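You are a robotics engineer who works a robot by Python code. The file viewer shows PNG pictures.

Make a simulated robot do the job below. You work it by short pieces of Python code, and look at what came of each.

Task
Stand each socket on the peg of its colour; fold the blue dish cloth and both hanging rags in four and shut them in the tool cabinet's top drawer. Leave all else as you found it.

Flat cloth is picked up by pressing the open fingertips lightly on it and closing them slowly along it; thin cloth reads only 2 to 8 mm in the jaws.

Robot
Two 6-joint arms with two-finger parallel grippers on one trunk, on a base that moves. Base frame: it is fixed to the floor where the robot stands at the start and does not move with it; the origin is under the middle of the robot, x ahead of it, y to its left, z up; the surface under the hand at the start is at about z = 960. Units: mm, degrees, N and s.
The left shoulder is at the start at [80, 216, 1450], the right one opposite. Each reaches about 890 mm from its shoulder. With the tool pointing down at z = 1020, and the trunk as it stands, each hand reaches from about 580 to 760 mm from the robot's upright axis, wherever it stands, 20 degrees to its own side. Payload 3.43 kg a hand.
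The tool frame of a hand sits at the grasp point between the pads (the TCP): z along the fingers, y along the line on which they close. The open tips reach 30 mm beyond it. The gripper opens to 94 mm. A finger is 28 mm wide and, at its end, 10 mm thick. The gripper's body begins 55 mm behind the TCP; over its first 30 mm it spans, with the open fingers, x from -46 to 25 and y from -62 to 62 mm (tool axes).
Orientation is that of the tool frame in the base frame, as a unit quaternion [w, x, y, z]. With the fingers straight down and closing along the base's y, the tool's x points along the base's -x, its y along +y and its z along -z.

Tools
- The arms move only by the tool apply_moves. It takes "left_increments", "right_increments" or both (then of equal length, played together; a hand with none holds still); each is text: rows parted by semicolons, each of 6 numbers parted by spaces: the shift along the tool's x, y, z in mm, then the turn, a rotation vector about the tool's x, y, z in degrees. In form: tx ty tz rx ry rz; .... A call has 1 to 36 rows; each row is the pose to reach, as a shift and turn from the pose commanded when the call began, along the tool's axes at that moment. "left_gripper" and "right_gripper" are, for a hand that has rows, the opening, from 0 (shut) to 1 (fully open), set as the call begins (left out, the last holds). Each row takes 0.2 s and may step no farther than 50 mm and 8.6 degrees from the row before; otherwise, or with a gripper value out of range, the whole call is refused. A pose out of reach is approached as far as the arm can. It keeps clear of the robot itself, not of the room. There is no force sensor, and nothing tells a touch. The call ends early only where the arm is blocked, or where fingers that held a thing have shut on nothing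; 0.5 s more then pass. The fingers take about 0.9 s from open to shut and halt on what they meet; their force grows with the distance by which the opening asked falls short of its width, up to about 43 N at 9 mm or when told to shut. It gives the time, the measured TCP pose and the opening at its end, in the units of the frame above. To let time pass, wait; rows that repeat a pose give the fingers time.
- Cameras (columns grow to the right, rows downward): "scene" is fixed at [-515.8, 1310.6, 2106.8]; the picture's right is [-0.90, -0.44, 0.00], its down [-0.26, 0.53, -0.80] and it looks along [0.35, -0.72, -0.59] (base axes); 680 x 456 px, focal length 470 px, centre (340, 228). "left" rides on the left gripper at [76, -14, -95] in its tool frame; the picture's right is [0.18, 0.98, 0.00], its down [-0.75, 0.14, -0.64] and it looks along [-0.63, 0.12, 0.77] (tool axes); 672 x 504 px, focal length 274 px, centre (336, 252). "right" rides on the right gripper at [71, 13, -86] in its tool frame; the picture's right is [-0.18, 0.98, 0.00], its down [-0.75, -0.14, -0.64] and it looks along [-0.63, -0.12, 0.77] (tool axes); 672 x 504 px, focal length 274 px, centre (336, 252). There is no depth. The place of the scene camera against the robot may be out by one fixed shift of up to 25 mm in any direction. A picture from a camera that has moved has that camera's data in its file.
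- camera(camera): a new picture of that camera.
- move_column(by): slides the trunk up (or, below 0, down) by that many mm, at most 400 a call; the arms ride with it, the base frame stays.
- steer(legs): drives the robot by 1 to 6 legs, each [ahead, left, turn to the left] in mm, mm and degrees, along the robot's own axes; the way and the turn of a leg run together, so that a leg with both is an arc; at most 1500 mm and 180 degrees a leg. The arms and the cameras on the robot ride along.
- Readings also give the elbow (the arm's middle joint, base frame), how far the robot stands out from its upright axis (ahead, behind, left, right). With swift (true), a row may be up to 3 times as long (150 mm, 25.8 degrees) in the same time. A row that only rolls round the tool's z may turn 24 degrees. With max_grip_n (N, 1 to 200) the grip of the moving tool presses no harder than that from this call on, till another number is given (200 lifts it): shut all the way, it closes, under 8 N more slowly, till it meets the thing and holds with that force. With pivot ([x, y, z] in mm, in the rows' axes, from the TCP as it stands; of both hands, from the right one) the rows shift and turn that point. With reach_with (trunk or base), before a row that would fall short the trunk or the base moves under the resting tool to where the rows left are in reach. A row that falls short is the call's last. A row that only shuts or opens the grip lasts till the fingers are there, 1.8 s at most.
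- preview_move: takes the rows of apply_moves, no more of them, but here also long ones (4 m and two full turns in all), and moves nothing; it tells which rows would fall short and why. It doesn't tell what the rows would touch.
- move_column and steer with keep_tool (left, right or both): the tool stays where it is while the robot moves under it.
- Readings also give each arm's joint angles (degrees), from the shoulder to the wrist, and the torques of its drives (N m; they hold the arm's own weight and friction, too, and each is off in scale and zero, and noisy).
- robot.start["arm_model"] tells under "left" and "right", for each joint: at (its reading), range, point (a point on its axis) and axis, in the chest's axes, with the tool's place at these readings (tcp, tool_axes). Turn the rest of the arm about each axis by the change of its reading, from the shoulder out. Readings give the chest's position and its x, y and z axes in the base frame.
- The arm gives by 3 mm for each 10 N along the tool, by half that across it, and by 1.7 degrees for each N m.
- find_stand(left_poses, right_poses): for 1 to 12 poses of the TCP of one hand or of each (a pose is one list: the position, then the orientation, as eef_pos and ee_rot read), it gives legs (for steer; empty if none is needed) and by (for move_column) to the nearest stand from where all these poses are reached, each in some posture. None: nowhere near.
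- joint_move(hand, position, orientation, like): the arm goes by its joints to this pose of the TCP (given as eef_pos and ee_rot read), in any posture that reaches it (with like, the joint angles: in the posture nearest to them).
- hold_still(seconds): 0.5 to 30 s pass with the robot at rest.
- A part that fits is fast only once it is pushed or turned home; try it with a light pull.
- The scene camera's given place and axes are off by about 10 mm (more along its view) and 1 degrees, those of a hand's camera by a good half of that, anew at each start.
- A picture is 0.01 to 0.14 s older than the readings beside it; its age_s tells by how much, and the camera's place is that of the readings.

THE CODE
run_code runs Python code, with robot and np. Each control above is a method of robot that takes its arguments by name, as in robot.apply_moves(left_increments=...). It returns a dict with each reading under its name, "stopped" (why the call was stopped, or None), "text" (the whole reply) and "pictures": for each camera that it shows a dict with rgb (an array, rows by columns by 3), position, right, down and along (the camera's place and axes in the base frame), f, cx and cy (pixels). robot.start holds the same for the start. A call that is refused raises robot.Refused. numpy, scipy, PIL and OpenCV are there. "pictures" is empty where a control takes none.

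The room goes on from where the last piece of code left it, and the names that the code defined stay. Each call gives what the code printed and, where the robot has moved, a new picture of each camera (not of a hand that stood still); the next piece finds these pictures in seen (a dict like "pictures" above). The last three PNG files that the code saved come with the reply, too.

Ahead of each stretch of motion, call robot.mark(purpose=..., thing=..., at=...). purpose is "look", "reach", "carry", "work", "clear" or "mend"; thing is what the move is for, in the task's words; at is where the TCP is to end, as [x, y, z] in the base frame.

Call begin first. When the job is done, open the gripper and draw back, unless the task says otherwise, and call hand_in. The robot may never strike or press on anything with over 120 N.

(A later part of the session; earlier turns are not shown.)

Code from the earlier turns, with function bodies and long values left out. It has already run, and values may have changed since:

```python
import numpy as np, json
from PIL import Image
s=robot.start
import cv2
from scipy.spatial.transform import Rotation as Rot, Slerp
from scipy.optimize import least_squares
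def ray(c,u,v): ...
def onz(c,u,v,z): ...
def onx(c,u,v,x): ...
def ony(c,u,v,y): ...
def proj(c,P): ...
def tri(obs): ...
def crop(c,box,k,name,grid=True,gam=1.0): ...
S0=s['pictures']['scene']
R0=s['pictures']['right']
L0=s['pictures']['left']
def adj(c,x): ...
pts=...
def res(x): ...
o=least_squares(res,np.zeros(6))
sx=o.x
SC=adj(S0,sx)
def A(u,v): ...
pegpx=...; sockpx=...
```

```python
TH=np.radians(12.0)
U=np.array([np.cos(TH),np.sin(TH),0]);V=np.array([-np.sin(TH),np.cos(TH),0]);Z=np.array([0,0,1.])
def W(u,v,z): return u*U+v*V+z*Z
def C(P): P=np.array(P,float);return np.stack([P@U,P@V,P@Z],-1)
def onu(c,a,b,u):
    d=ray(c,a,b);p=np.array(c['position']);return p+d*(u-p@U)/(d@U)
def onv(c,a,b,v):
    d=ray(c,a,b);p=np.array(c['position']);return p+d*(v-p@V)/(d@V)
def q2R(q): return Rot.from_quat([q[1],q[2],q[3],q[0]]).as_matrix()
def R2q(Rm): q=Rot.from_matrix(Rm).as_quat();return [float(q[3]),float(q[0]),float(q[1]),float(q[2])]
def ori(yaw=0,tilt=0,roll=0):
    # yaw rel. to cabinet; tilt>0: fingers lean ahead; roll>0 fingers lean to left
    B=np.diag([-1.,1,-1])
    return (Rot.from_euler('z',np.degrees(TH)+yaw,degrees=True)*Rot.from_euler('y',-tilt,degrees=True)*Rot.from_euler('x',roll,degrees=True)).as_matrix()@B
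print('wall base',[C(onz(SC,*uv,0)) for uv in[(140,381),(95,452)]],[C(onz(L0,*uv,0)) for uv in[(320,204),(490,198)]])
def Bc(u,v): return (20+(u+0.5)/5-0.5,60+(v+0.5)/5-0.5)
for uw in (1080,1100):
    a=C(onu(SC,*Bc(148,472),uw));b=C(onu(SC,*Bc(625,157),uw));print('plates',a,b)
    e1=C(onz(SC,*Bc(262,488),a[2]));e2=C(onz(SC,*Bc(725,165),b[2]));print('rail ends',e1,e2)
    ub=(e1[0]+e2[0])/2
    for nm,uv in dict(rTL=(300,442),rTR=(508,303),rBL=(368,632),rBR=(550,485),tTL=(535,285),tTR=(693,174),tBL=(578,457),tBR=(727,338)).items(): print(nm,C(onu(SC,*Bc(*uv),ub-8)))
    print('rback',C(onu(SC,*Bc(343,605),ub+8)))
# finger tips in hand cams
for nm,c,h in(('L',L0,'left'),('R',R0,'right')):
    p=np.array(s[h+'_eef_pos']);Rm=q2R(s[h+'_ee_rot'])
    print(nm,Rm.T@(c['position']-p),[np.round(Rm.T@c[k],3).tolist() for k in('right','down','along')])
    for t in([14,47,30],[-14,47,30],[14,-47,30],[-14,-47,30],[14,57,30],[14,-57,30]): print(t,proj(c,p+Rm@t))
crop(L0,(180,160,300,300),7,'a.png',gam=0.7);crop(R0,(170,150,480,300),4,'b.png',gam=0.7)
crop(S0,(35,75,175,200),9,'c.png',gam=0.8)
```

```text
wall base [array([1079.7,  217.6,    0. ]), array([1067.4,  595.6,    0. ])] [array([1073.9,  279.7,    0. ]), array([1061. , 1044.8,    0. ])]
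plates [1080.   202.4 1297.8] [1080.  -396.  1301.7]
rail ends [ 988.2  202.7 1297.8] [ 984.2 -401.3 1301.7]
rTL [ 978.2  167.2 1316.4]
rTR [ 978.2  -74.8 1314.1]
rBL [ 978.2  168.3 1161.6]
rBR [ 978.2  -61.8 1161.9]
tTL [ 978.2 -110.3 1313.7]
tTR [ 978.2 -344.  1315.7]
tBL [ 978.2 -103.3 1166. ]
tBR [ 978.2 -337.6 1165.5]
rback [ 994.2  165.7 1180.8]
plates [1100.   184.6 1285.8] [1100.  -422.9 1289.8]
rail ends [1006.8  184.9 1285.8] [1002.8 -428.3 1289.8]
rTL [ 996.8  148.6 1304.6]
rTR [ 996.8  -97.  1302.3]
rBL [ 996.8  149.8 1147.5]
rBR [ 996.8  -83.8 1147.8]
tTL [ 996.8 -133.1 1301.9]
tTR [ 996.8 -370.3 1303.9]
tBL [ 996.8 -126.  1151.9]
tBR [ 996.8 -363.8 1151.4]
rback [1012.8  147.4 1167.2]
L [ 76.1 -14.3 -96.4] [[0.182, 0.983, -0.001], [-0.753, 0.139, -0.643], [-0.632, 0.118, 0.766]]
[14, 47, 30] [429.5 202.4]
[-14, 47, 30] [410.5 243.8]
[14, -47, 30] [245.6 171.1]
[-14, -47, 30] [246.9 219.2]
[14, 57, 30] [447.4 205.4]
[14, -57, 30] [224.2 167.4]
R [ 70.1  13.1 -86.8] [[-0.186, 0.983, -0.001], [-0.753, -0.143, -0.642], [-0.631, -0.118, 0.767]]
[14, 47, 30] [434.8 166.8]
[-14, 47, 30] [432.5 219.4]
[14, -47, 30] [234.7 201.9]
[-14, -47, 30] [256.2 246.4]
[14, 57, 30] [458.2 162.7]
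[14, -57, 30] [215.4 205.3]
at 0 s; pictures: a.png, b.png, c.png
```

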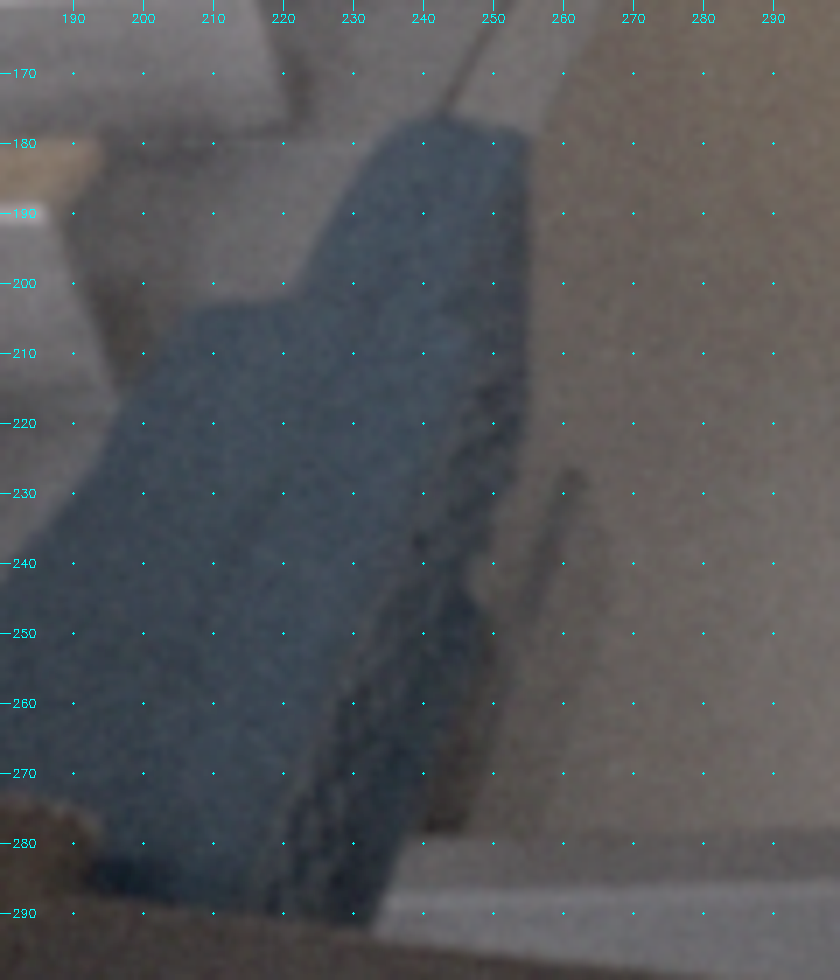

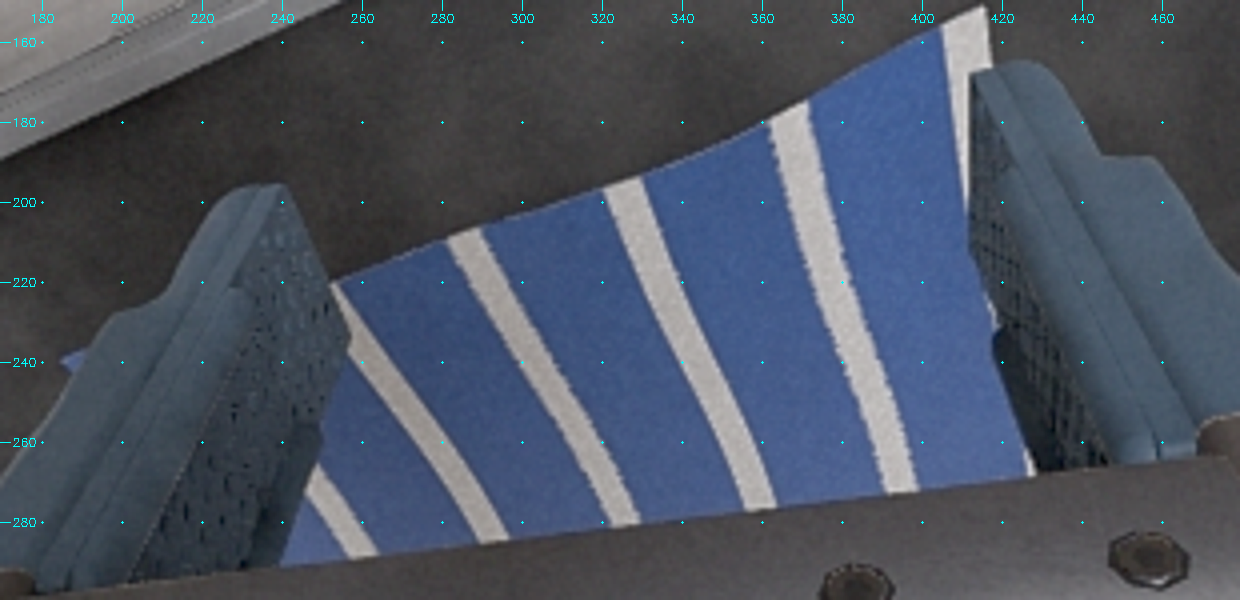

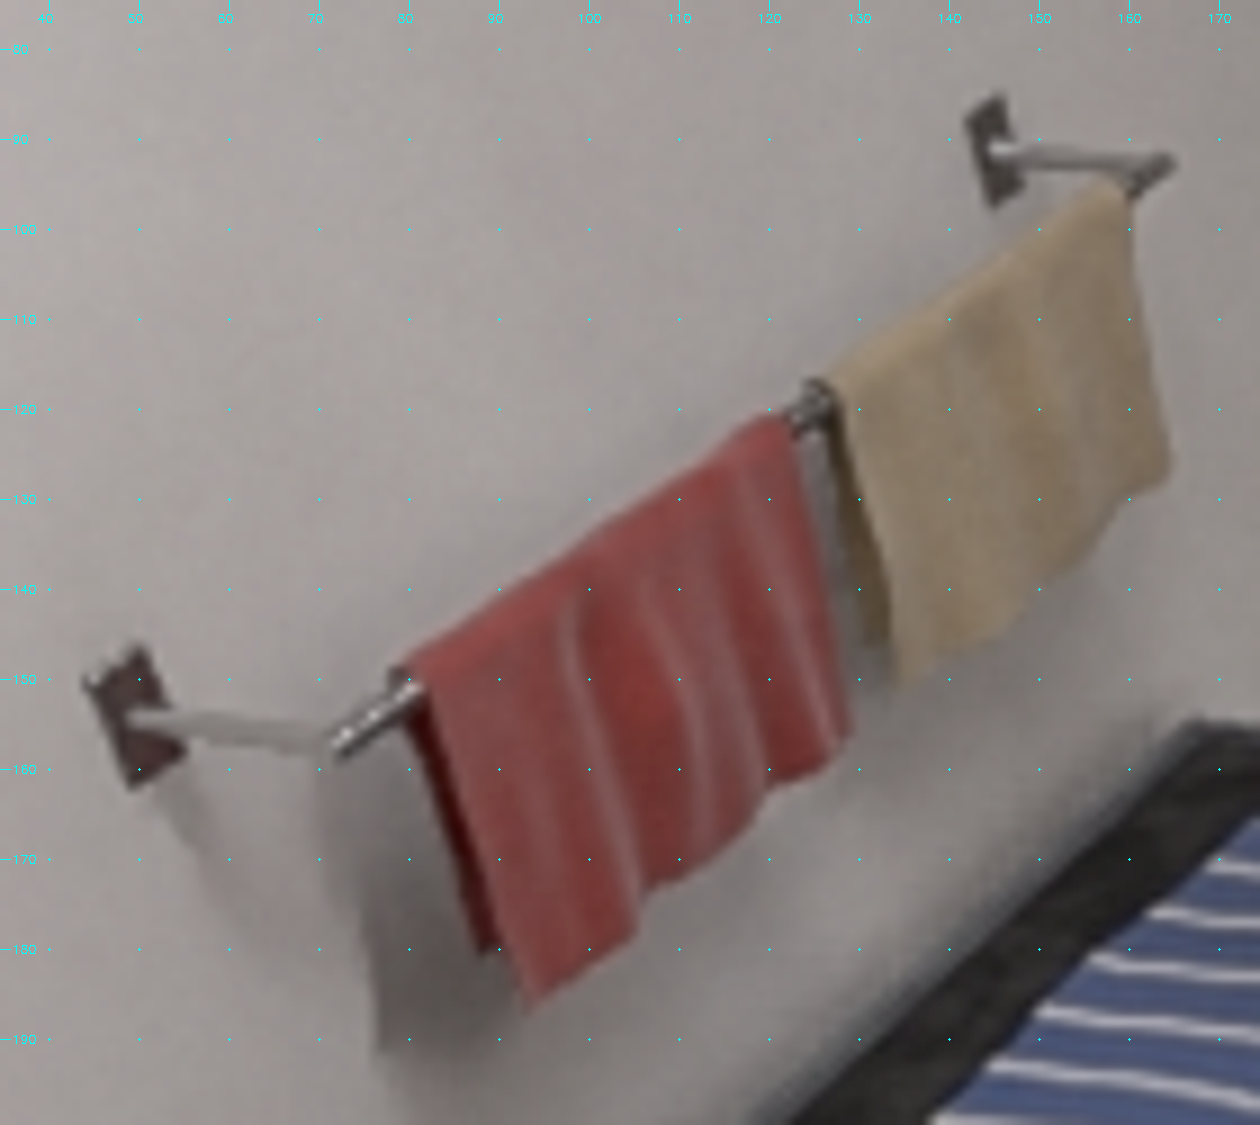

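```python
AM=s['arm_model']
def fk(h,q):
    m=AM[h];Rm=np.eye(3);t=np.zeros(3);pts=[]
    for i in range(7):
        pts.append(Rm@np.array(m['point'][i])+t)
        ax=np.array(m['axis'][i])
        if np.linalg.norm(ax)<.5: continue
        Ri=Rot.from_rotvec(ax/np.linalg.norm(ax)*np.radians(q[i]-m['at'][i])).as_matrix();p=np.array(m['point'][i])
        t=Rm@(p-Ri@p)+t;Rm=Rm@Ri
    return Rm@np.array(m['tcp'])+t,Rm@np.array(m['tool_axes']).T,pts
def ik(h,P,Rm,chest,q0=None):
    # chest=(pos, yawdeg)
    cp,cy=chest;Rc=Rot.from_euler('z',cy,degrees=True).as_matrix()
    Pl=Rc.T@(np.array(P)-cp);Rl=Rc.T@Rm
    idx=[0,1,3,4,5,6];rg=np.array(AM[h]['range'])[idx]
    q0=np.array(AM[h]['at'] if q0 is None else q0,float)
    def f(x):
        q=np.zeros(7);q[idx]=x;p,r,_=fk(h,q)
        return np.r_[p-Pl,200*Rot.from_matrix(r@Rl.T).as_rotvec()]
    o=least_squares(f,np.clip(q0[idx],rg[:,0]+.1,rg[:,1]-.1),bounds=(rg[:,0],rg[:,1]),xtol=1e-4,ftol=1e-5)
    q=np.zeros(7);q[idx]=o.x
    return q,np.linalg.norm(o.fun),[Rc@p+cp for p in fk(h,q)[2]]
last=s;CMD={};LOG=[]
def sync(r,hands=('left','right')):
    for h in hands: CMD[h]=(np.array(r[h+'_eef_pos']),q2R(r[h+'_ee_rot']))
sync(s)
def path(h,wps,speed=40,wsp=7.0,blend=25,n=None):
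    # wps: list of (P,R or None); smooth polyline with rounded corners
    P0,Rr=CMD[h];Ps=[P0];Rs=[Rr]
    for p,r in wps:
        Ps.append(np.array(p,float));Rs.append(Rs[-1] if r is None else r)
    Ps=np.array(Ps);RR=Rot.from_matrix(np.array(Rs))
    spd=np.broadcast_to(speed,len(wps))
    d=[max(np.linalg.norm(Ps[i+1]-Ps[i])/spd[i],np.degrees((RR[i].inv()*RR[i+1]).magnitude())/wsp,1e-3) for i in range(len(wps))]
    T=np.r_[0,np.cumsum(d)];N=n or max(1,int(np.ceil(T[-1]-1e-6)))
    sl=Slerp(T,RR);out=[]
    for k in range(1,N+1):
        t=min(T[-1]*k/N,T[-1]);p=np.array([np.interp(t,T,Ps[:,j]) for j in range(3)])
        for i in range(1,len(Ps)-1):
            a=Ps[i]-Ps[i-1];b=Ps[i+1]-Ps[i];la,lb=np.linalg.norm(a),np.linalg.norm(b)
            if min(la,lb)<1e-3: continue
            r=min(blend,la/2,lb/2);ta=T[i]-d[i-1]*r/la;tb=T[i]+d[i]*r/lb
            if ta<t<tb:
                w=0.5*(t-ta)/(T[i]-ta) if t<T[i] else 0.5+0.5*(t-T[i])/(tb-T[i])
                p=(1-w)**2*(Ps[i]-a/la*r)+2*w*(1-w)*Ps[i]+w*w*(Ps[i]+b/lb*r)
        out.append((p,sl(t).as_matrix()))
    return out
def rows(h,poses):
    P0,Rr=CMD[h]
    return '; '.join(' '.join('%.2f'%x for x in np.r_[Rr.T@(p-P0),np.degrees(Rot.from_matrix(Rr.T@r).as_rotvec())]) for p,r in poses)
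def show(r):
    for h in('left','right'):
        p=np.array(r[h+'_eef_pos']);e=np.degrees(Rot.from_matrix(q2R(r[h+'_ee_rot'])@CMD[h][1].T).as_rotvec())
        print(h[0],'uvz',C(p),'err',C(p-CMD[h][0]),C(e),'open',r[h+'_opening'],'q',r[h+'_joint angles'])
    print('t',r['t'],'stopped',r['stopped'],'chest',C(r['chest position']),r['robot x, y, heading'][2])
def play(L=None,R=None,lg=None,rg=None,quiet=False,preview=False,**kw):
    global last
    a={}
    if L is not None and R is not None:
        N=max(len(L),len(R));L=L+[L[-1]]*(N-len(L));R=R+[R[-1]]*(N-len(R))
    if L is not None: a['left_increments']=rows('left',L)
    if R is not None: a['right_increments']=rows('right',R)
    if preview:
        r=robot.preview_move(**a);print(r['text']);return r
    if lg is not None: a['left_gripper']=lg/94
    if rg is not None: a['right_gripper']=rg/94
    r=robot.apply_moves(**a,**kw);last=r;LOG.append(r)
    if L is not None: CMD['left']=L[-1]
    if R is not None: CMD['right']=R[-1]
    if not quiet or r['stopped']: show(r)
    if r['stopped']:
        print(r['text']);sync(r,[h for h,x in(('left',L),('right',R)) if x is not None]);raise RuntimeError('stopped')
    return r
def mv(L=None,R=None,speed=40,wsp=7.0,blend=25,**kw):
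    n=None
    if L is not None and R is not None: n=max(len(path('left',L,speed,wsp,blend)),len(path('right',R,speed,wsp,blend)))
    return play(None if L is None else path('left',L,speed,wsp,blend,n),None if R is None else path('right',R,speed,wsp,blend,n),**kw)
def mark(p,t,at): robot.mark(purpose=p,thing=t,at=[round(float(x),1) for x in at])
targets=dict(green=(648,272),purple=(688,461),red=(752,272),pink=(980,331),orange=(974,437),pred=(905,464),pgreen=(905,282))
for tilt in(10,15):
  for bu,bv in((260,90),):
    ch=(W(bu,bv,1449.5),12)
    for nm,(u,v) in targets.items():
        for z in(980,1040):
            q,e,pts=ik('left',W(u,v,z),ori(0,tilt),ch);print(tilt,nm,z,q,round(e,1),C(pts[3]))
for uv in[(296,372),(312,340),(330,406),(352,311)]: print(onz(SC,*uv,230))
```

```text
10 green 980 [  -7.   -10.6    0.   124.6   -1.2 -104.     6.6] 0.0 [ 309.5  309.2 1086.7]
10 green 1040 [  -7.    -7.     0.   132.5   -1.3 -115.     6.3] 2.6 [ 332.4  306.4 1085.5]
10 purple 980 [  26.4    1.     0.   112.6    4.6 -104.7  -24.9] 0.0 [ 378.8  324.9 1088.1]
10 purple 1040 [  26.4    4.5    0.   120.     4.9 -115.   -24. ] 1.8 [ 398.1  334.5 1091.3]
10 red 980 [  -5.1    5.4    0.   107.4   -0.9 -102.9    4.8] 0.0 [ 410.7  299.2 1092.5]
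10 red 1040 [  -5.1    8.9    0.   114.5   -0.9 -113.5    4.6] 0.0 [ 432.3  297.3 1097.5]
10 pink 980 [  2.4  46.6   0.   41.7   0.4 -78.4  -2.5] 0.0 [ 628.3  317.7 1227.9]
10 pink 1040 [  2.4  45.9   0.   53.9   0.4 -89.8  -2.4] 0.0 [ 625.5  317.6 1224.2]
10 orange 980 [ 12.4  49.3   0.   36.6   2.2 -76.1 -12.7] 0.0 [ 631.7  369.6 1241.6]
10 orange 1040 [ 12.4  47.8   0.   50.3   2.1 -88.3 -12.3] 0.0 [ 626.3  368.5 1233.9]
10 pred 980 [ 16.7  34.    0.   64.7   2.9 -89.2 -16.5] 0.0 [ 563.4  372.4 1170.1]
10 pred 1040 [ 16.7  35.4   0.   73.2   2.9 -99.  -16. ] 0.0 [ 569.8  374.3 1175.9]
10 pgreen 980 [ -2.5  29.7   0.   72.   -0.4 -91.8   2.5] 0.0 [ 551.3  296.1 1153.4]
10 pgreen 1040 [  -2.5   31.5    0.    79.9   -0.4 -101.4    2.4] 0.0 [ 560.6  295.7 1160.3]
15 green 980 [ -7.5 -13.7   0.  126.5  -1.9 -98.    7. ] 0.0 [ 290.6  312.  1088.8]
15 green 1040 [  -7.5   -9.6    0.   134.6   -2.  -110.1    6.5] 0.0 [ 316.   308.6 1086.2]
15 purple 980 [ 27.8  -1.5   0.  114.8   7.  -99.9 -25.7] 0.0 [ 364.   318.3 1086.5]
15 purple 1040 [  27.8    2.2    0.   122.2    7.4 -110.9  -24.3] 0.0 [ 384.7  329.2 1089. ]
15 red 980 [ -5.3   2.6   0.  110.1  -1.4 -97.8   5. ] 0.0 [ 393.1  300.5 1089.4]
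15 red 1040 [  -5.3    6.2    0.   117.4   -1.4 -108.6    4.7] 0.0 [ 415.1  298.5 1093.4]
15 pink 980 [  2.5  41.8   0.   50.1   0.7 -76.9  -2.5] 0.0 [ 608.6  317.2 1204.4]
15 pink 1040 [  2.5  41.9   0.   60.6   0.7 -87.6  -2.4] 0.0 [ 609.3  317.2 1205.1]
15 orange 980 [ 12.7  44.    0.   46.    3.4 -75.4 -13.2] 0.0 [ 611.2  366.9 1214.8]
15 orange 1040 [ 12.7  43.7   0.   57.3   3.3 -86.4 -12.5] 0.0 [ 610.1  366.7 1213.5]
15 pred 980 [ 17.2  30.8   0.   69.6   4.4 -86.  -16.9] 0.0 [ 547.2  369.7 1157.3]
15 pred 1040 [ 17.2  32.4   0.   77.7   4.4 -95.7 -16.2] 0.0 [ 555.   372.1 1163.5]
15 pgreen 980 [ -2.6  26.5   0.   76.5  -0.7 -88.1   2.6] 0.0 [ 534.6  296.6 1142.2]
15 pgreen 1040 [ -2.6  28.5   0.   84.2  -0.7 -97.8   2.5] 0.0 [ 545.2  296.1 1149.1]
[225.7 180.1 230. ]
[247.7 -17.8 230. ]
[  4.9 267.4 230. ]
[ 148.8 -281.4  230. ]
at 0 s; pictures: none, as the robot has not moved
```

```python
TILT=15
Lp=path('left',[([455,440,1045],ori(-12,TILT)),([565,300,1105],None)],n=8)
Rp=path('right',[([560,-200,1105],ori(-12,TILT))],n=8)
play(Lp,Rp,preview=True)
```

```text
right hand would fall short: row 1, 2, 3, 4, 5, 6, 7, 8 (row 1: joint 5 at its end (1 is at the shoulder); short by 19.0 mm and 1.0 degrees; the last pose is in reach with the trunk moved by 50.0 mm; with reach_with the robot looks for a place from which the rows are in reach)
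at 0 s; pictures: scene
```

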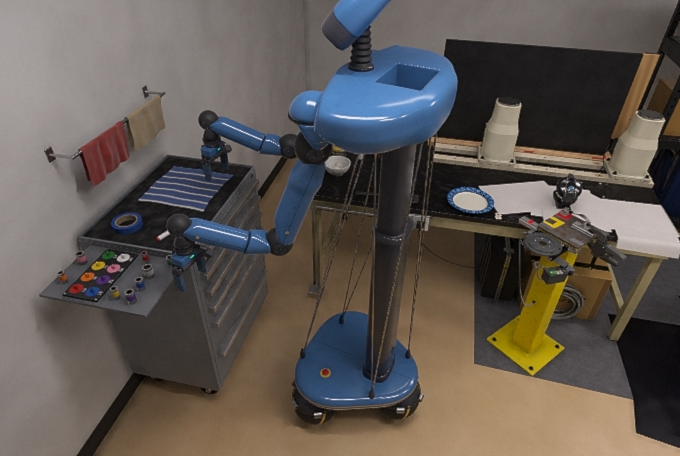

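```python
def chest(): 
    return (np.array(last['chest position']),np.degrees(np.arctan2(last['chest axes'][0][1],last['chest axes'][0][0])))
def check(h,poses,ch=None,verbose=False):
    q=last[h+'_joint angles'];worst=0;Q=[]
    for p,r in poses:
        q,e,pts=ik(h,p,r,ch or chest(),q);worst=max(worst,e);Q.append(q)
        if verbose: print(C(p),q,round(e,1),'elbow',C(pts[3]),'wrist',C(pts[5]))
    Q=np.array(Q);print(h,'n',len(poses),'worst',round(worst,1),'min',Q.min(0),'max',Q.max(0));return worst
Rp=path('right',[([630,-60,1120],ori(-12,15)),([570,-200,1095],ori(-12,22))],n=8)
a=check('left',Lp);b=check('right',Rp)
if max(a,b)<1.5:
    mark('reach','sockets',Lp[-1][0])
    r1=play(Lp,Rp,lg=60,rg=94)
```

```text
left n 8 worst 0.0 min [  11.    11.4    0.   105.7    3.1 -114.9  -33.3] max [  35.1   22.3    0.   112.4    8.6 -110.9   -9.3]
right n 8 worst 0.0 min [ -21.6   17.3    0.    74.9   -4.7 -113.9    1.7] max [  -2.2   43.9    0.   111.6   -0.8 -106.9   20.7]
l uvz [ 614.8  174.7 1105.4] err [-0.3 -1.3  0.4] [ 0.2  0.1 -0.2] open 60.0 q [10.9, 22.4, 0.0, 107.4, 3.0, -115.2, -9.6]
r uvz [ 515.  -315.2 1095.4] err [-0.9 -1.   0.4] [-0.1  0.1 -0.1] open 94.1 q [-2.1, 17.3, 0.0, 111.8, -1.0, -107.1, 1.7]
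t 2.7 stopped None chest [   0.1   -0.7 1449.5] 0.1
at 3 s; pictures: scene, right, left
```

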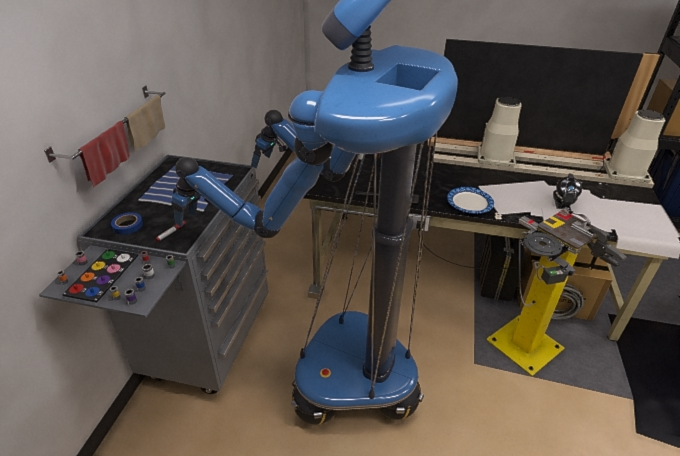

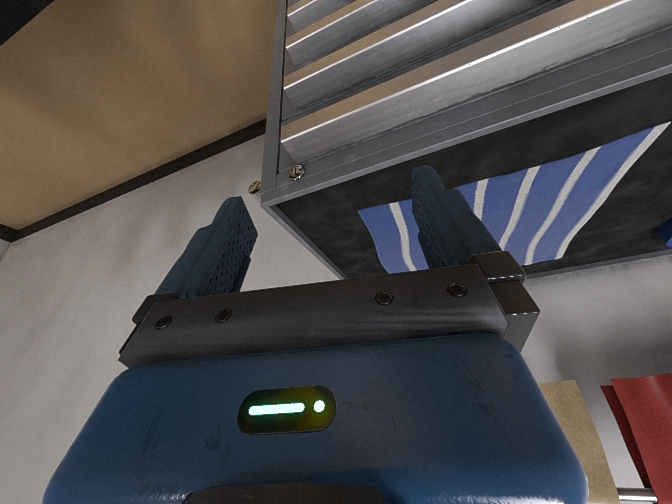

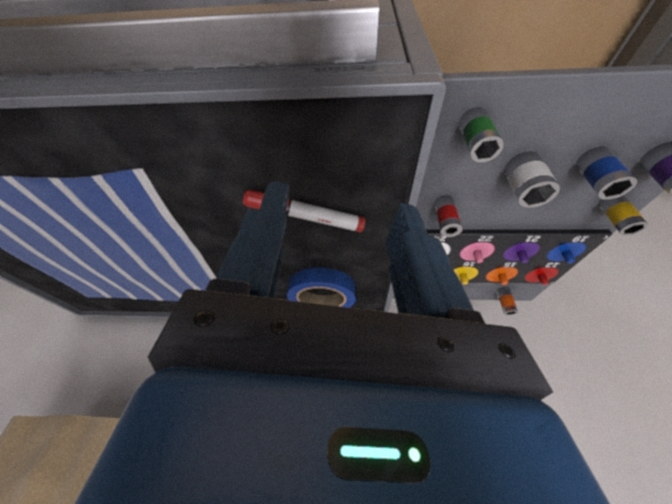

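```python
P1={k:v for k,v in seen.items()}
print(r1['pictures'].keys())
def steer_to(u,v,head,**kw):
    global last
    x,y,hd=last['robot x, y, heading'];cp=np.array(last['chest position'])
    tgt=W(u,v,0)[:2];d=tgt-cp[:2];dth=np.radians(head-hd);h0=np.radians(hd)
    d=np.array([[np.cos(h0),np.sin(h0)],[-np.sin(h0),np.cos(h0)]])@d
    if abs(dth)>1e-3:
        a,b=np.sin(dth)/dth,(1-np.cos(dth))/dth;d=np.linalg.solve(np.array([[a,-b],[b,a]]),d)
    r=robot.steer(legs=[[float(d[0]),float(d[1]),float(head-hd)]],**kw);last=r;LOG.append(r);sync(r);show(r);return r
mark('reach','sockets',W(810,380,1105))
r2=steer_to(245,80,12)
print(r2['text'])
```

```text
dict_keys([])
l uvz [ 811.5  377.5 1104.7] err [0. 0. 0.] [0. 0. 0.] open 60.0 q [10.9, 22.4, 0.0, 107.4, 3.0, -115.2, -9.6]
r uvz [ 814.6 -122.7 1095. ] err [0. 0. 0.] [0. 0. 0.] open 94.1 q [-2.1, 17.2, 0.0, 111.8, -0.9, -107.1, 1.7]
t 6.0 stopped None chest [ 246.3   79.9 1449.5] 11.8
t: 6.0
left_eef_pos: [715.3, 538.0, 1104.7]
left_ee_rot: [0.128, -0.099, 0.987, 0.014]
left_opening: 60.0
left_joint angles: [10.9, 22.4, 0.0, 107.4, 3.0, -115.2, -9.6]
left_joint torques: [0.33, 10.07, -0.26, 5.1, -0.23, 0.15, -0.03]
left_elbow: [416.0, 423.0, 1129.0]
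right_eef_pos: [822.3, 49.3, 1095.0]
right_ee_rot: [0.189, -0.101, 0.977, 0.019]
right_opening: 94.1
right_joint angles: [-2.1, 17.2, 0.0, 111.8, -0.9, -107.1, 1.7]
right_joint torques: [-1.91, 10.75, -0.09, 6.56, 0.0, 0.62, -0.09]
right_elbow: [484.0, -32.0, 1115.0]
trunk travel left (down, up): [-781.0, 59.0]
robot x, y, heading: [223.2, 128.7, 11.8]
stands out: [600.0, 400.0, 370.0, 350.0]
chest position: [224.3, 129.4, 1449.5]
chest axes: [[0.9787, 0.2051, -0.0008], [-0.2051, 0.9787, -0.0004], [0.0007, 0.0006, 1.0]]
at 6 s; pictures: scene, right, left
```

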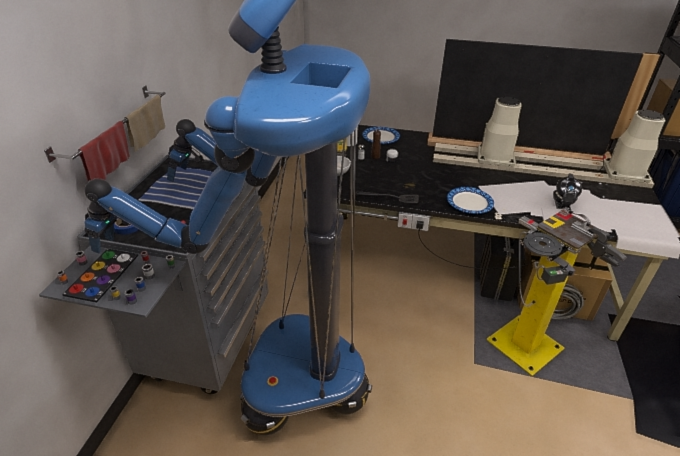

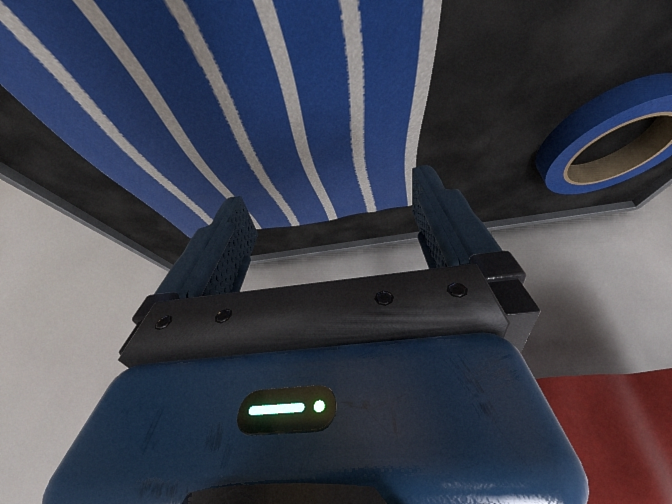

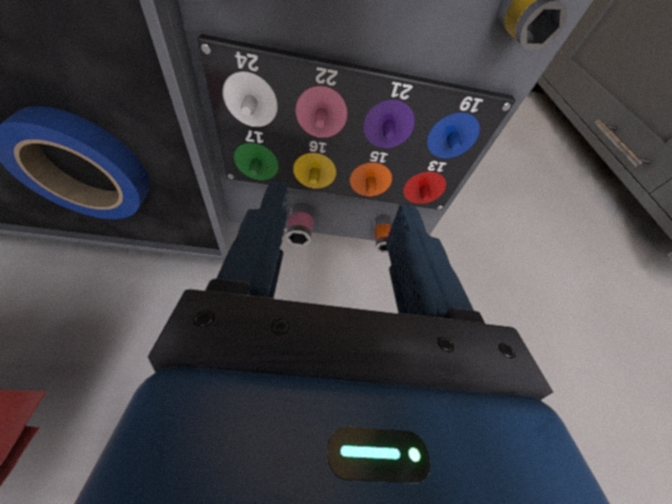

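```python
P2=dict(seen)
print({k:v for k,v in P2['left'].items() if k!='rgb'})
crop(P2['left'],(190,25,530,265),4,'a.png',gam=0.7)
crop(P1['left'],(420,90,672,325),5,'b.png',gam=0.7)
crop(P2['scene'],(35,235,195,320),9,'c.png',gam=0.7)
```

```text
{'position': array([ 622.4,  504.1, 1178.5]), 'right': array([-0.4,  0.9, -0. ]), 'down': array([0.5, 0.2, 0.8]), 'along': array([ 0.8,  0.3, -0.6]), 'f': 274.2, 'cx': 336.0, 'cy': 252.0, 'age_s': 0.04}
at 6 s; pictures: a.png, b.png, c.png
```

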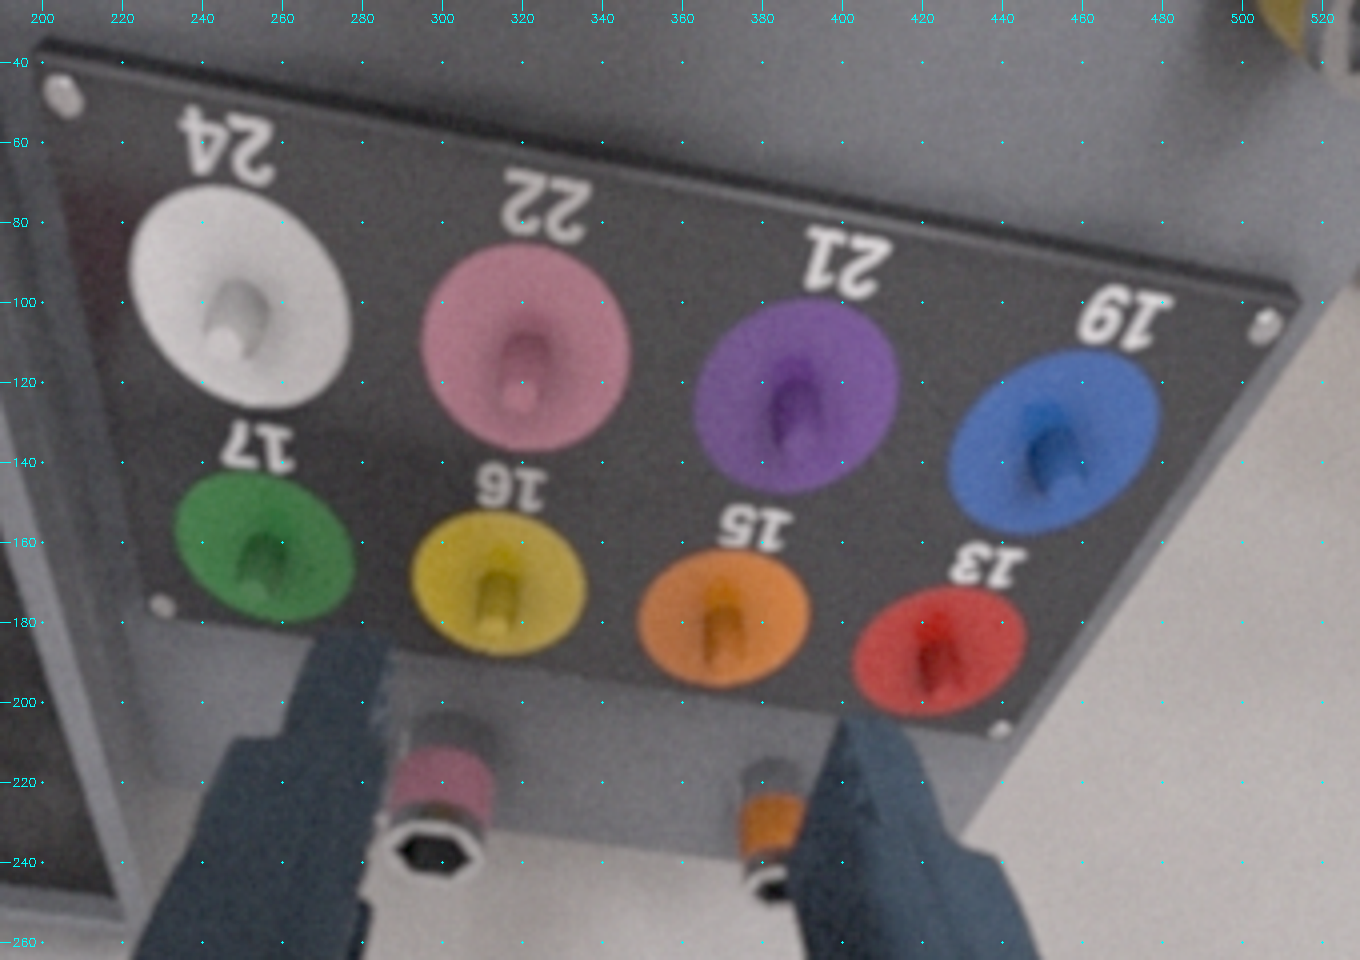

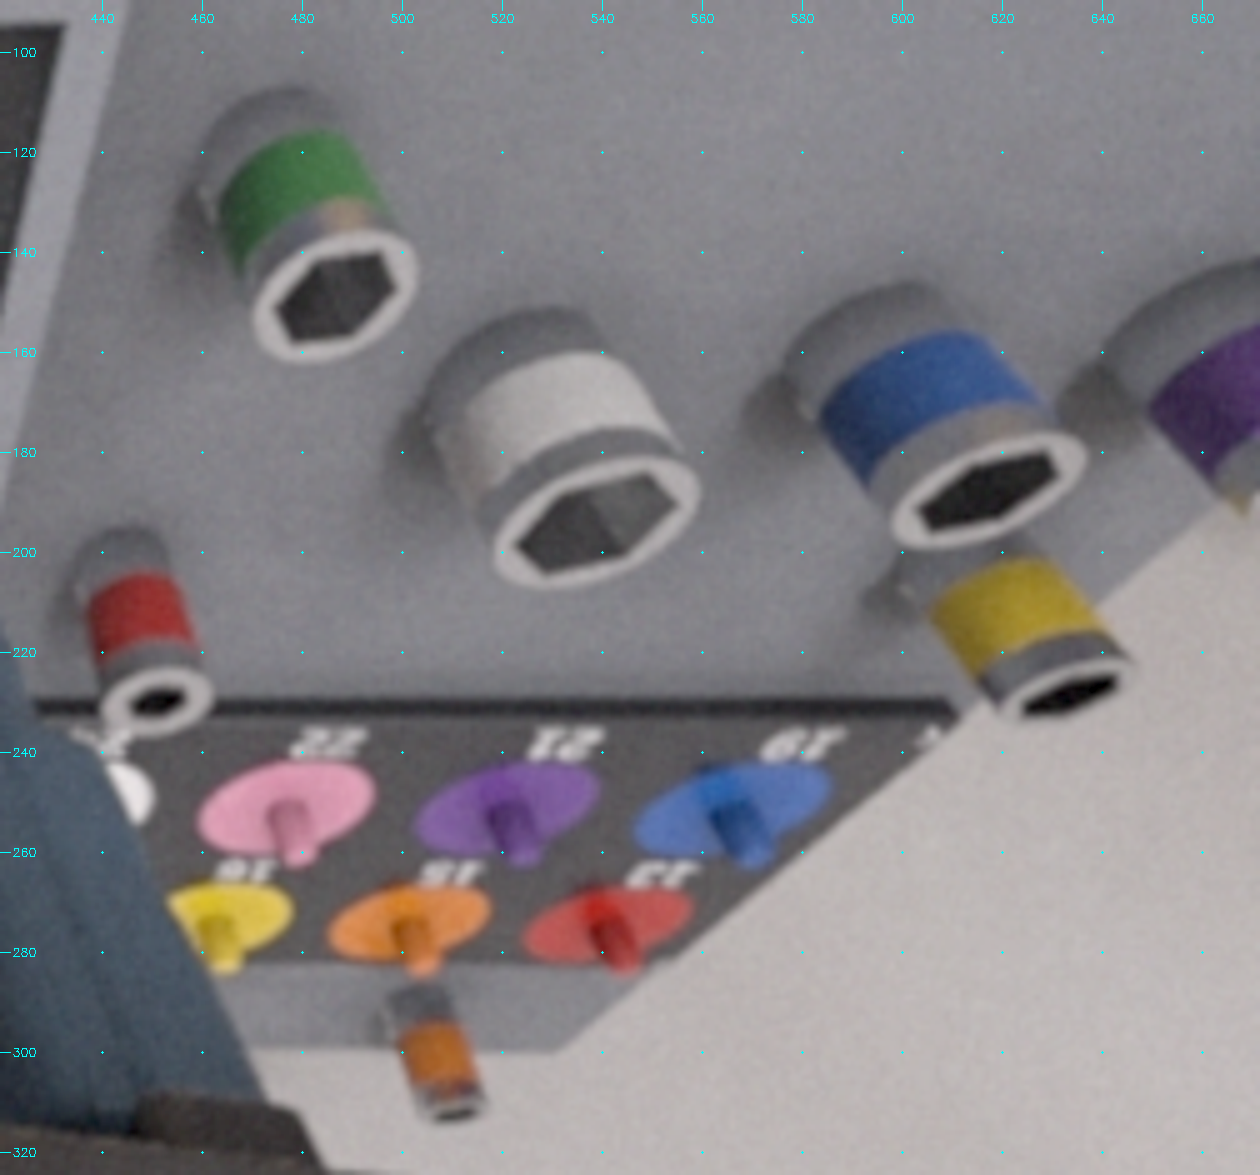

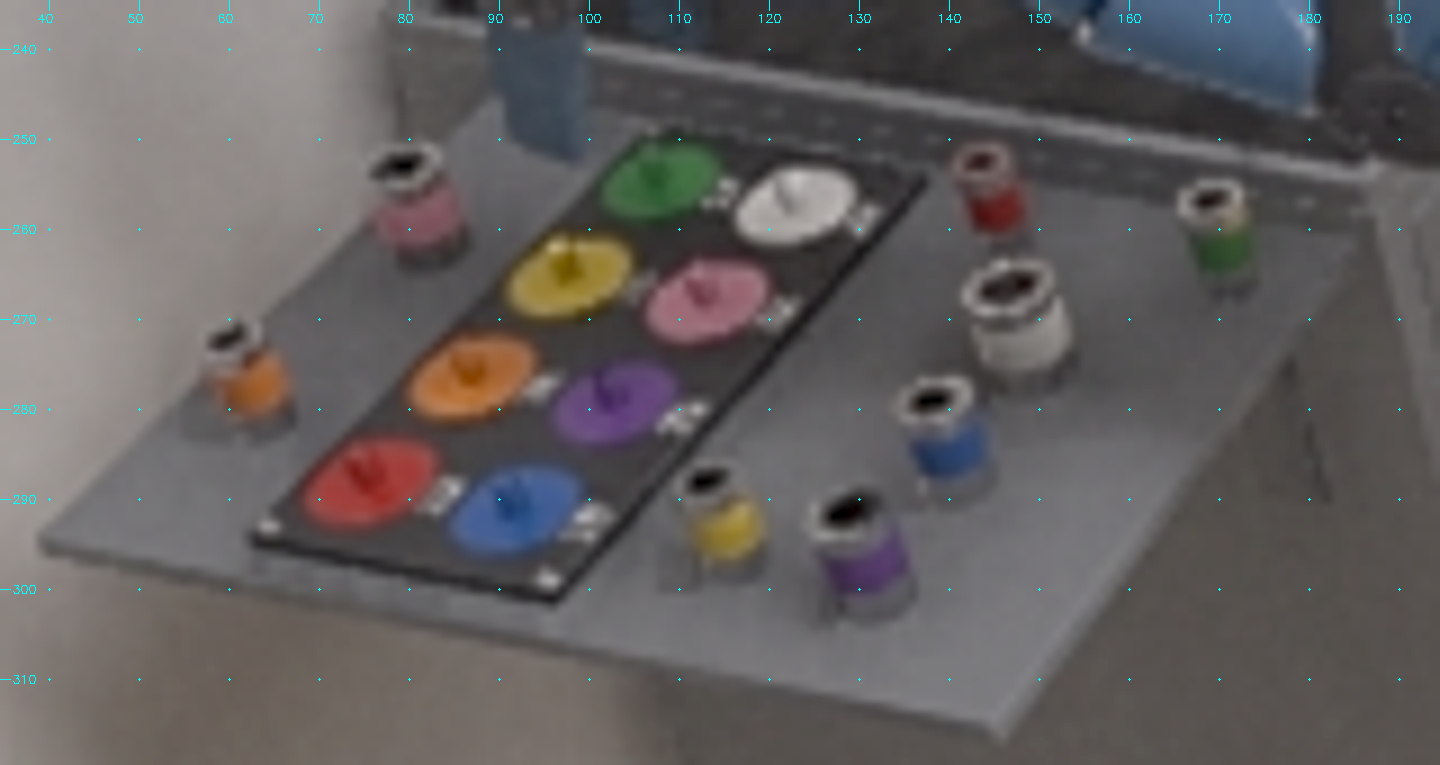

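```python
from scipy.ndimage import map_coordinates, gaussian_filter
CAMX={'scene':sx.copy(),'left':np.zeros(6),'right':np.zeros(6)}
VIEWS={}
def addview(name,cam,pic,r):
    d=dict(pic);d['cam']=cam;d['name']=name
    if cam!='scene':
        d['tp']=np.array(r[cam+'_eef_pos']);d['tR']=q2R(r[cam+'_ee_rot']);d['open']=r[cam+'_opening']
    VIEWS[name]=d;return d
def cal(v,x=None):
    if isinstance(v,str): v=VIEWS[v]
    x=CAMX[v['cam']] if x is None else x
    if v['cam']=='scene': return adj(v,x)
    return adj(v,np.r_[v['tR']@x[:3],v['tR']@x[3:6]])
addview('S0','scene',S0,s);addview('L0','left',L0,s);addview('R0','right',R0,s)
for k,P,r in(('1',P1,r1),('2',P2,r2)):
    for cam in P: addview(cam[0].upper()+k,cam,P[cam],r)
def fitcircle(c,cen,rad,srch=3.0,it=3,sign=0,arc=None,fixr=False):
    img=c['rgb'].astype(float);cen=np.array(cen,float)
    for _ in range(it):
        a=np.linspace(0,2*np.pi,72,endpoint=False) if arc is None else np.radians(np.linspace(arc[0],arc[1],50))
        e=np.outer(np.cos(a),U)+np.outer(np.sin(a),V);t=np.cross(Z,e)
        p=proj(c,cen+rad*e);tt=proj(c,cen+rad*e+0.1*t)-p;n=np.c_[tt[:,1],-tt[:,0]];n/=np.linalg.norm(n,axis=1)[:,None]
        n*=np.sign(((proj(c,cen+(rad+.1)*e)-p)*n).sum(1))[:,None]
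        ss=np.arange(-srch-.5,srch+.51,0.25);Q=p[:,None]+n[:,None]*ss[None,:,None]
        val=np.stack([map_coordinates(gaussian_filter(img[...,k],0.6),[Q[...,1],Q[...,0]],order=3,mode='nearest') for k in range(3)],-1)
        g=val[:,4:]-val[:,:-4];g=np.linalg.norm(g,axis=-1) if sign==0 else sign*g.sum(-1)
        j=g.argmax(1);gm=g.max(1);ok=(j>0)&(j<g.shape[1]-1)&(gm>0.35*np.median(gm))&(p[:,0]>3)&(p[:,0]<img.shape[1]-4)&(p[:,1]>3)
        E=p+n*ss[j+2][:,None];E=E[ok]
        X=np.array([onz(c,*q,cen[2]) for q in E])
        def f(x):
            cc=np.array([x[0],x[1],cen[2]]);d=X-cc;nn=np.linalg.norm(d,axis=1)[:,None];rr=rad if fixr else x[2]
            return ((proj(c,cc+d/nn*rr)-E)*n[ok]).sum(1)
        o=least_squares(f,[cen[0],cen[1],rad],loss='cauchy',f_scale=0.35)
        cen[:2]=o.x[:2];rad=rad if fixr else o.x[2];srch=max(1.5,srch*0.7)
    return cen,rad,proj(c,cen),float(np.median(np.abs(o.fun))),float(np.mean(np.abs(o.fun)<0.6)*ok.mean())
ZB=942.
init={'L2':dict(white=(249.5,99),pink=(321,111.5),purple=(389,123.5),blue=(453,135),green=(255.5,161),yellow=(314,170),orange=(370.5,179),red=(424,187)),
      'L1':dict(pink=(477,251),purple=(521,251),blue=(566,251),orange=(501.5,274),red=(541,274.5)),
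      'S2':{k:A(*v) for k,v in pegpx.items()}}
OBS={}
for vn,d in init.items():
    c=cal(vn)
    for k,uv in d.items():
        cen,rad,px,e,fr=fitcircle(c,onz(c,*uv,ZB),25,srch=2.5 if vn!='S2' else 1.5);OBS[vn,'peg_'+k]=px;print(vn,k,C(cen),round(rad,1),px,round(e,2),round(fr,2))
init2={'L2':dict(pink=(298.5,237.5)),'L1':dict(green=(486.5,148.5),white=(539,194),blue=(617.5,187.5),red=(451,229.5),yellow=(633.5,228)),'S2':{k:A(*v) for k,v in sockpx.items() if k!='green'}}
init2['S2']['green']=(169,257)
SR=dict(red=10.8,orange=11,yellow=11.5,green=12,blue=13.3,purple=14.5,pink=15,white=16.3)
for vn,d in init2.items():
    c=cal(vn)
    for k,uv in d.items():
        if vn=='S2': OBS[vn,'top_'+k]=np.array(uv);print(vn,k,C(onz(c,*uv,975)));continue
        cen,rad,px,e,fr=fitcircle(c,onz(c,*uv,975),SR[k],srch=2,sign=-1);OBS[vn,'top_'+k]=px;print(vn,k,C(cen),round(rad,1),px,round(e,2),round(fr,2))
crop(P1['left'],(230,165,460,300),6,'a.png',gam=0.5)
crop(P2['left'],(490,0,590,60),10,'b.png',gam=0.7)
```

```text
L2 white [841.9 300.8 942. ] 22.7 [250.1 101. ] 0.03 1.0
L2 pink [840.8 361.6 942. ] 22.5 [321.  113.4] 0.01 1.0
L2 purple [839.8 422.2 942. ] 22.4 [388.3 125.3] 0.03 0.97
L2 blue [838.8 482.9 942. ] 22.4 [452.3 136.7] 0.01 0.96
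L2 green [904.7 301.7 942. ] 22.6 [256.  162.3] 0.05 0.89
L2 yellow [903.6 362.4 942. ] 22.7 [314.3 171.3] 0.03 0.96
L2 orange [902.6 423.2 942. ] 22.7 [370.3 180. ] 0.01 0.93
L2 red [901.5 483.8 942. ] 22.7 [423.9 188.2] 0.02 0.92
L1 pink [843.  361.1 942. ] 22.7 [476.5 251.4] 0.02 0.83
L1 purple [841.5 421.6 942. ] 22.4 [520.7 251.4] 0.12 0.78
L1 blue [840.6 481.8 942. ] 22.3 [565.4 251.7] 0.21 0.72
L1 orange [904.2 422.4 942. ] 22.8 [501.2 274.2] 0.24 0.88
L1 red [903.  482.9 942. ] 22.6 [540.7 274.5] 0.16 0.89
S2 green [905.8 286.1 942. ] 22.3 [108.2 254.8] 0.03 0.68
S2 white [844.1 285.4 942. ] 22.7 [122.9 257.3] 0.02 1.0
S2 yellow [906.1 346.4 942. ] 22.5 [ 97.9 265.3] 0.02 0.94
S2 pink [843.8 345.7 942. ] 22.3 [113.1 267.9] 0.12 0.99
S2 orange [905.6 407.1 942. ] 22.3 [ 87.1 276.4] 0.02 0.94
S2 purple [842.  406.6 942. ] 21.9 [103.  279.3] 0.02 0.85
S2 red [904.6 467.2 942. ] 22.6 [ 76.  288.1] 0.04 0.93
S2 blue [842.3 466.7 942. ] 22.4 [ 91.9 291.1] 0.23 0.83
L2 pink [979.8 353.3 975. ] 15.6 [297.7 238.2] 0.18 0.69
L1 green [654.8 290.9 975. ] 12.2 [486.4 149.4] 0.02 1.0
L1 white [704.1 358.7 975. ] 16.6 [538.3 194.7] 0.01 1.0
L1 blue [695.8 423.4 975. ] 13.5 [616.7 188.2] 0.17 1.0
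L1 red [757.6 293.2 975. ] 11.7 [450.9 230.2] 0.03 0.89
L1 yellow [750.1 480.7 975. ] 9.9 [632.7 227.5] 0.03 0.53
S2 pink [980.1 334.9 975. ]
S2 orange [974.4 440.  975. ]
S2 red [754.2 275.8 975. ]
S2 white [703.2 338.6 975. ]
S2 blue [694.4 404.1 975. ]
S2 purple [691.7 463.5 975. ]
S2 yellow [751.  463.1 975. ]
S2 green [653.1 275.2 975. ]
at 6 s; pictures: a.png, b.png
```

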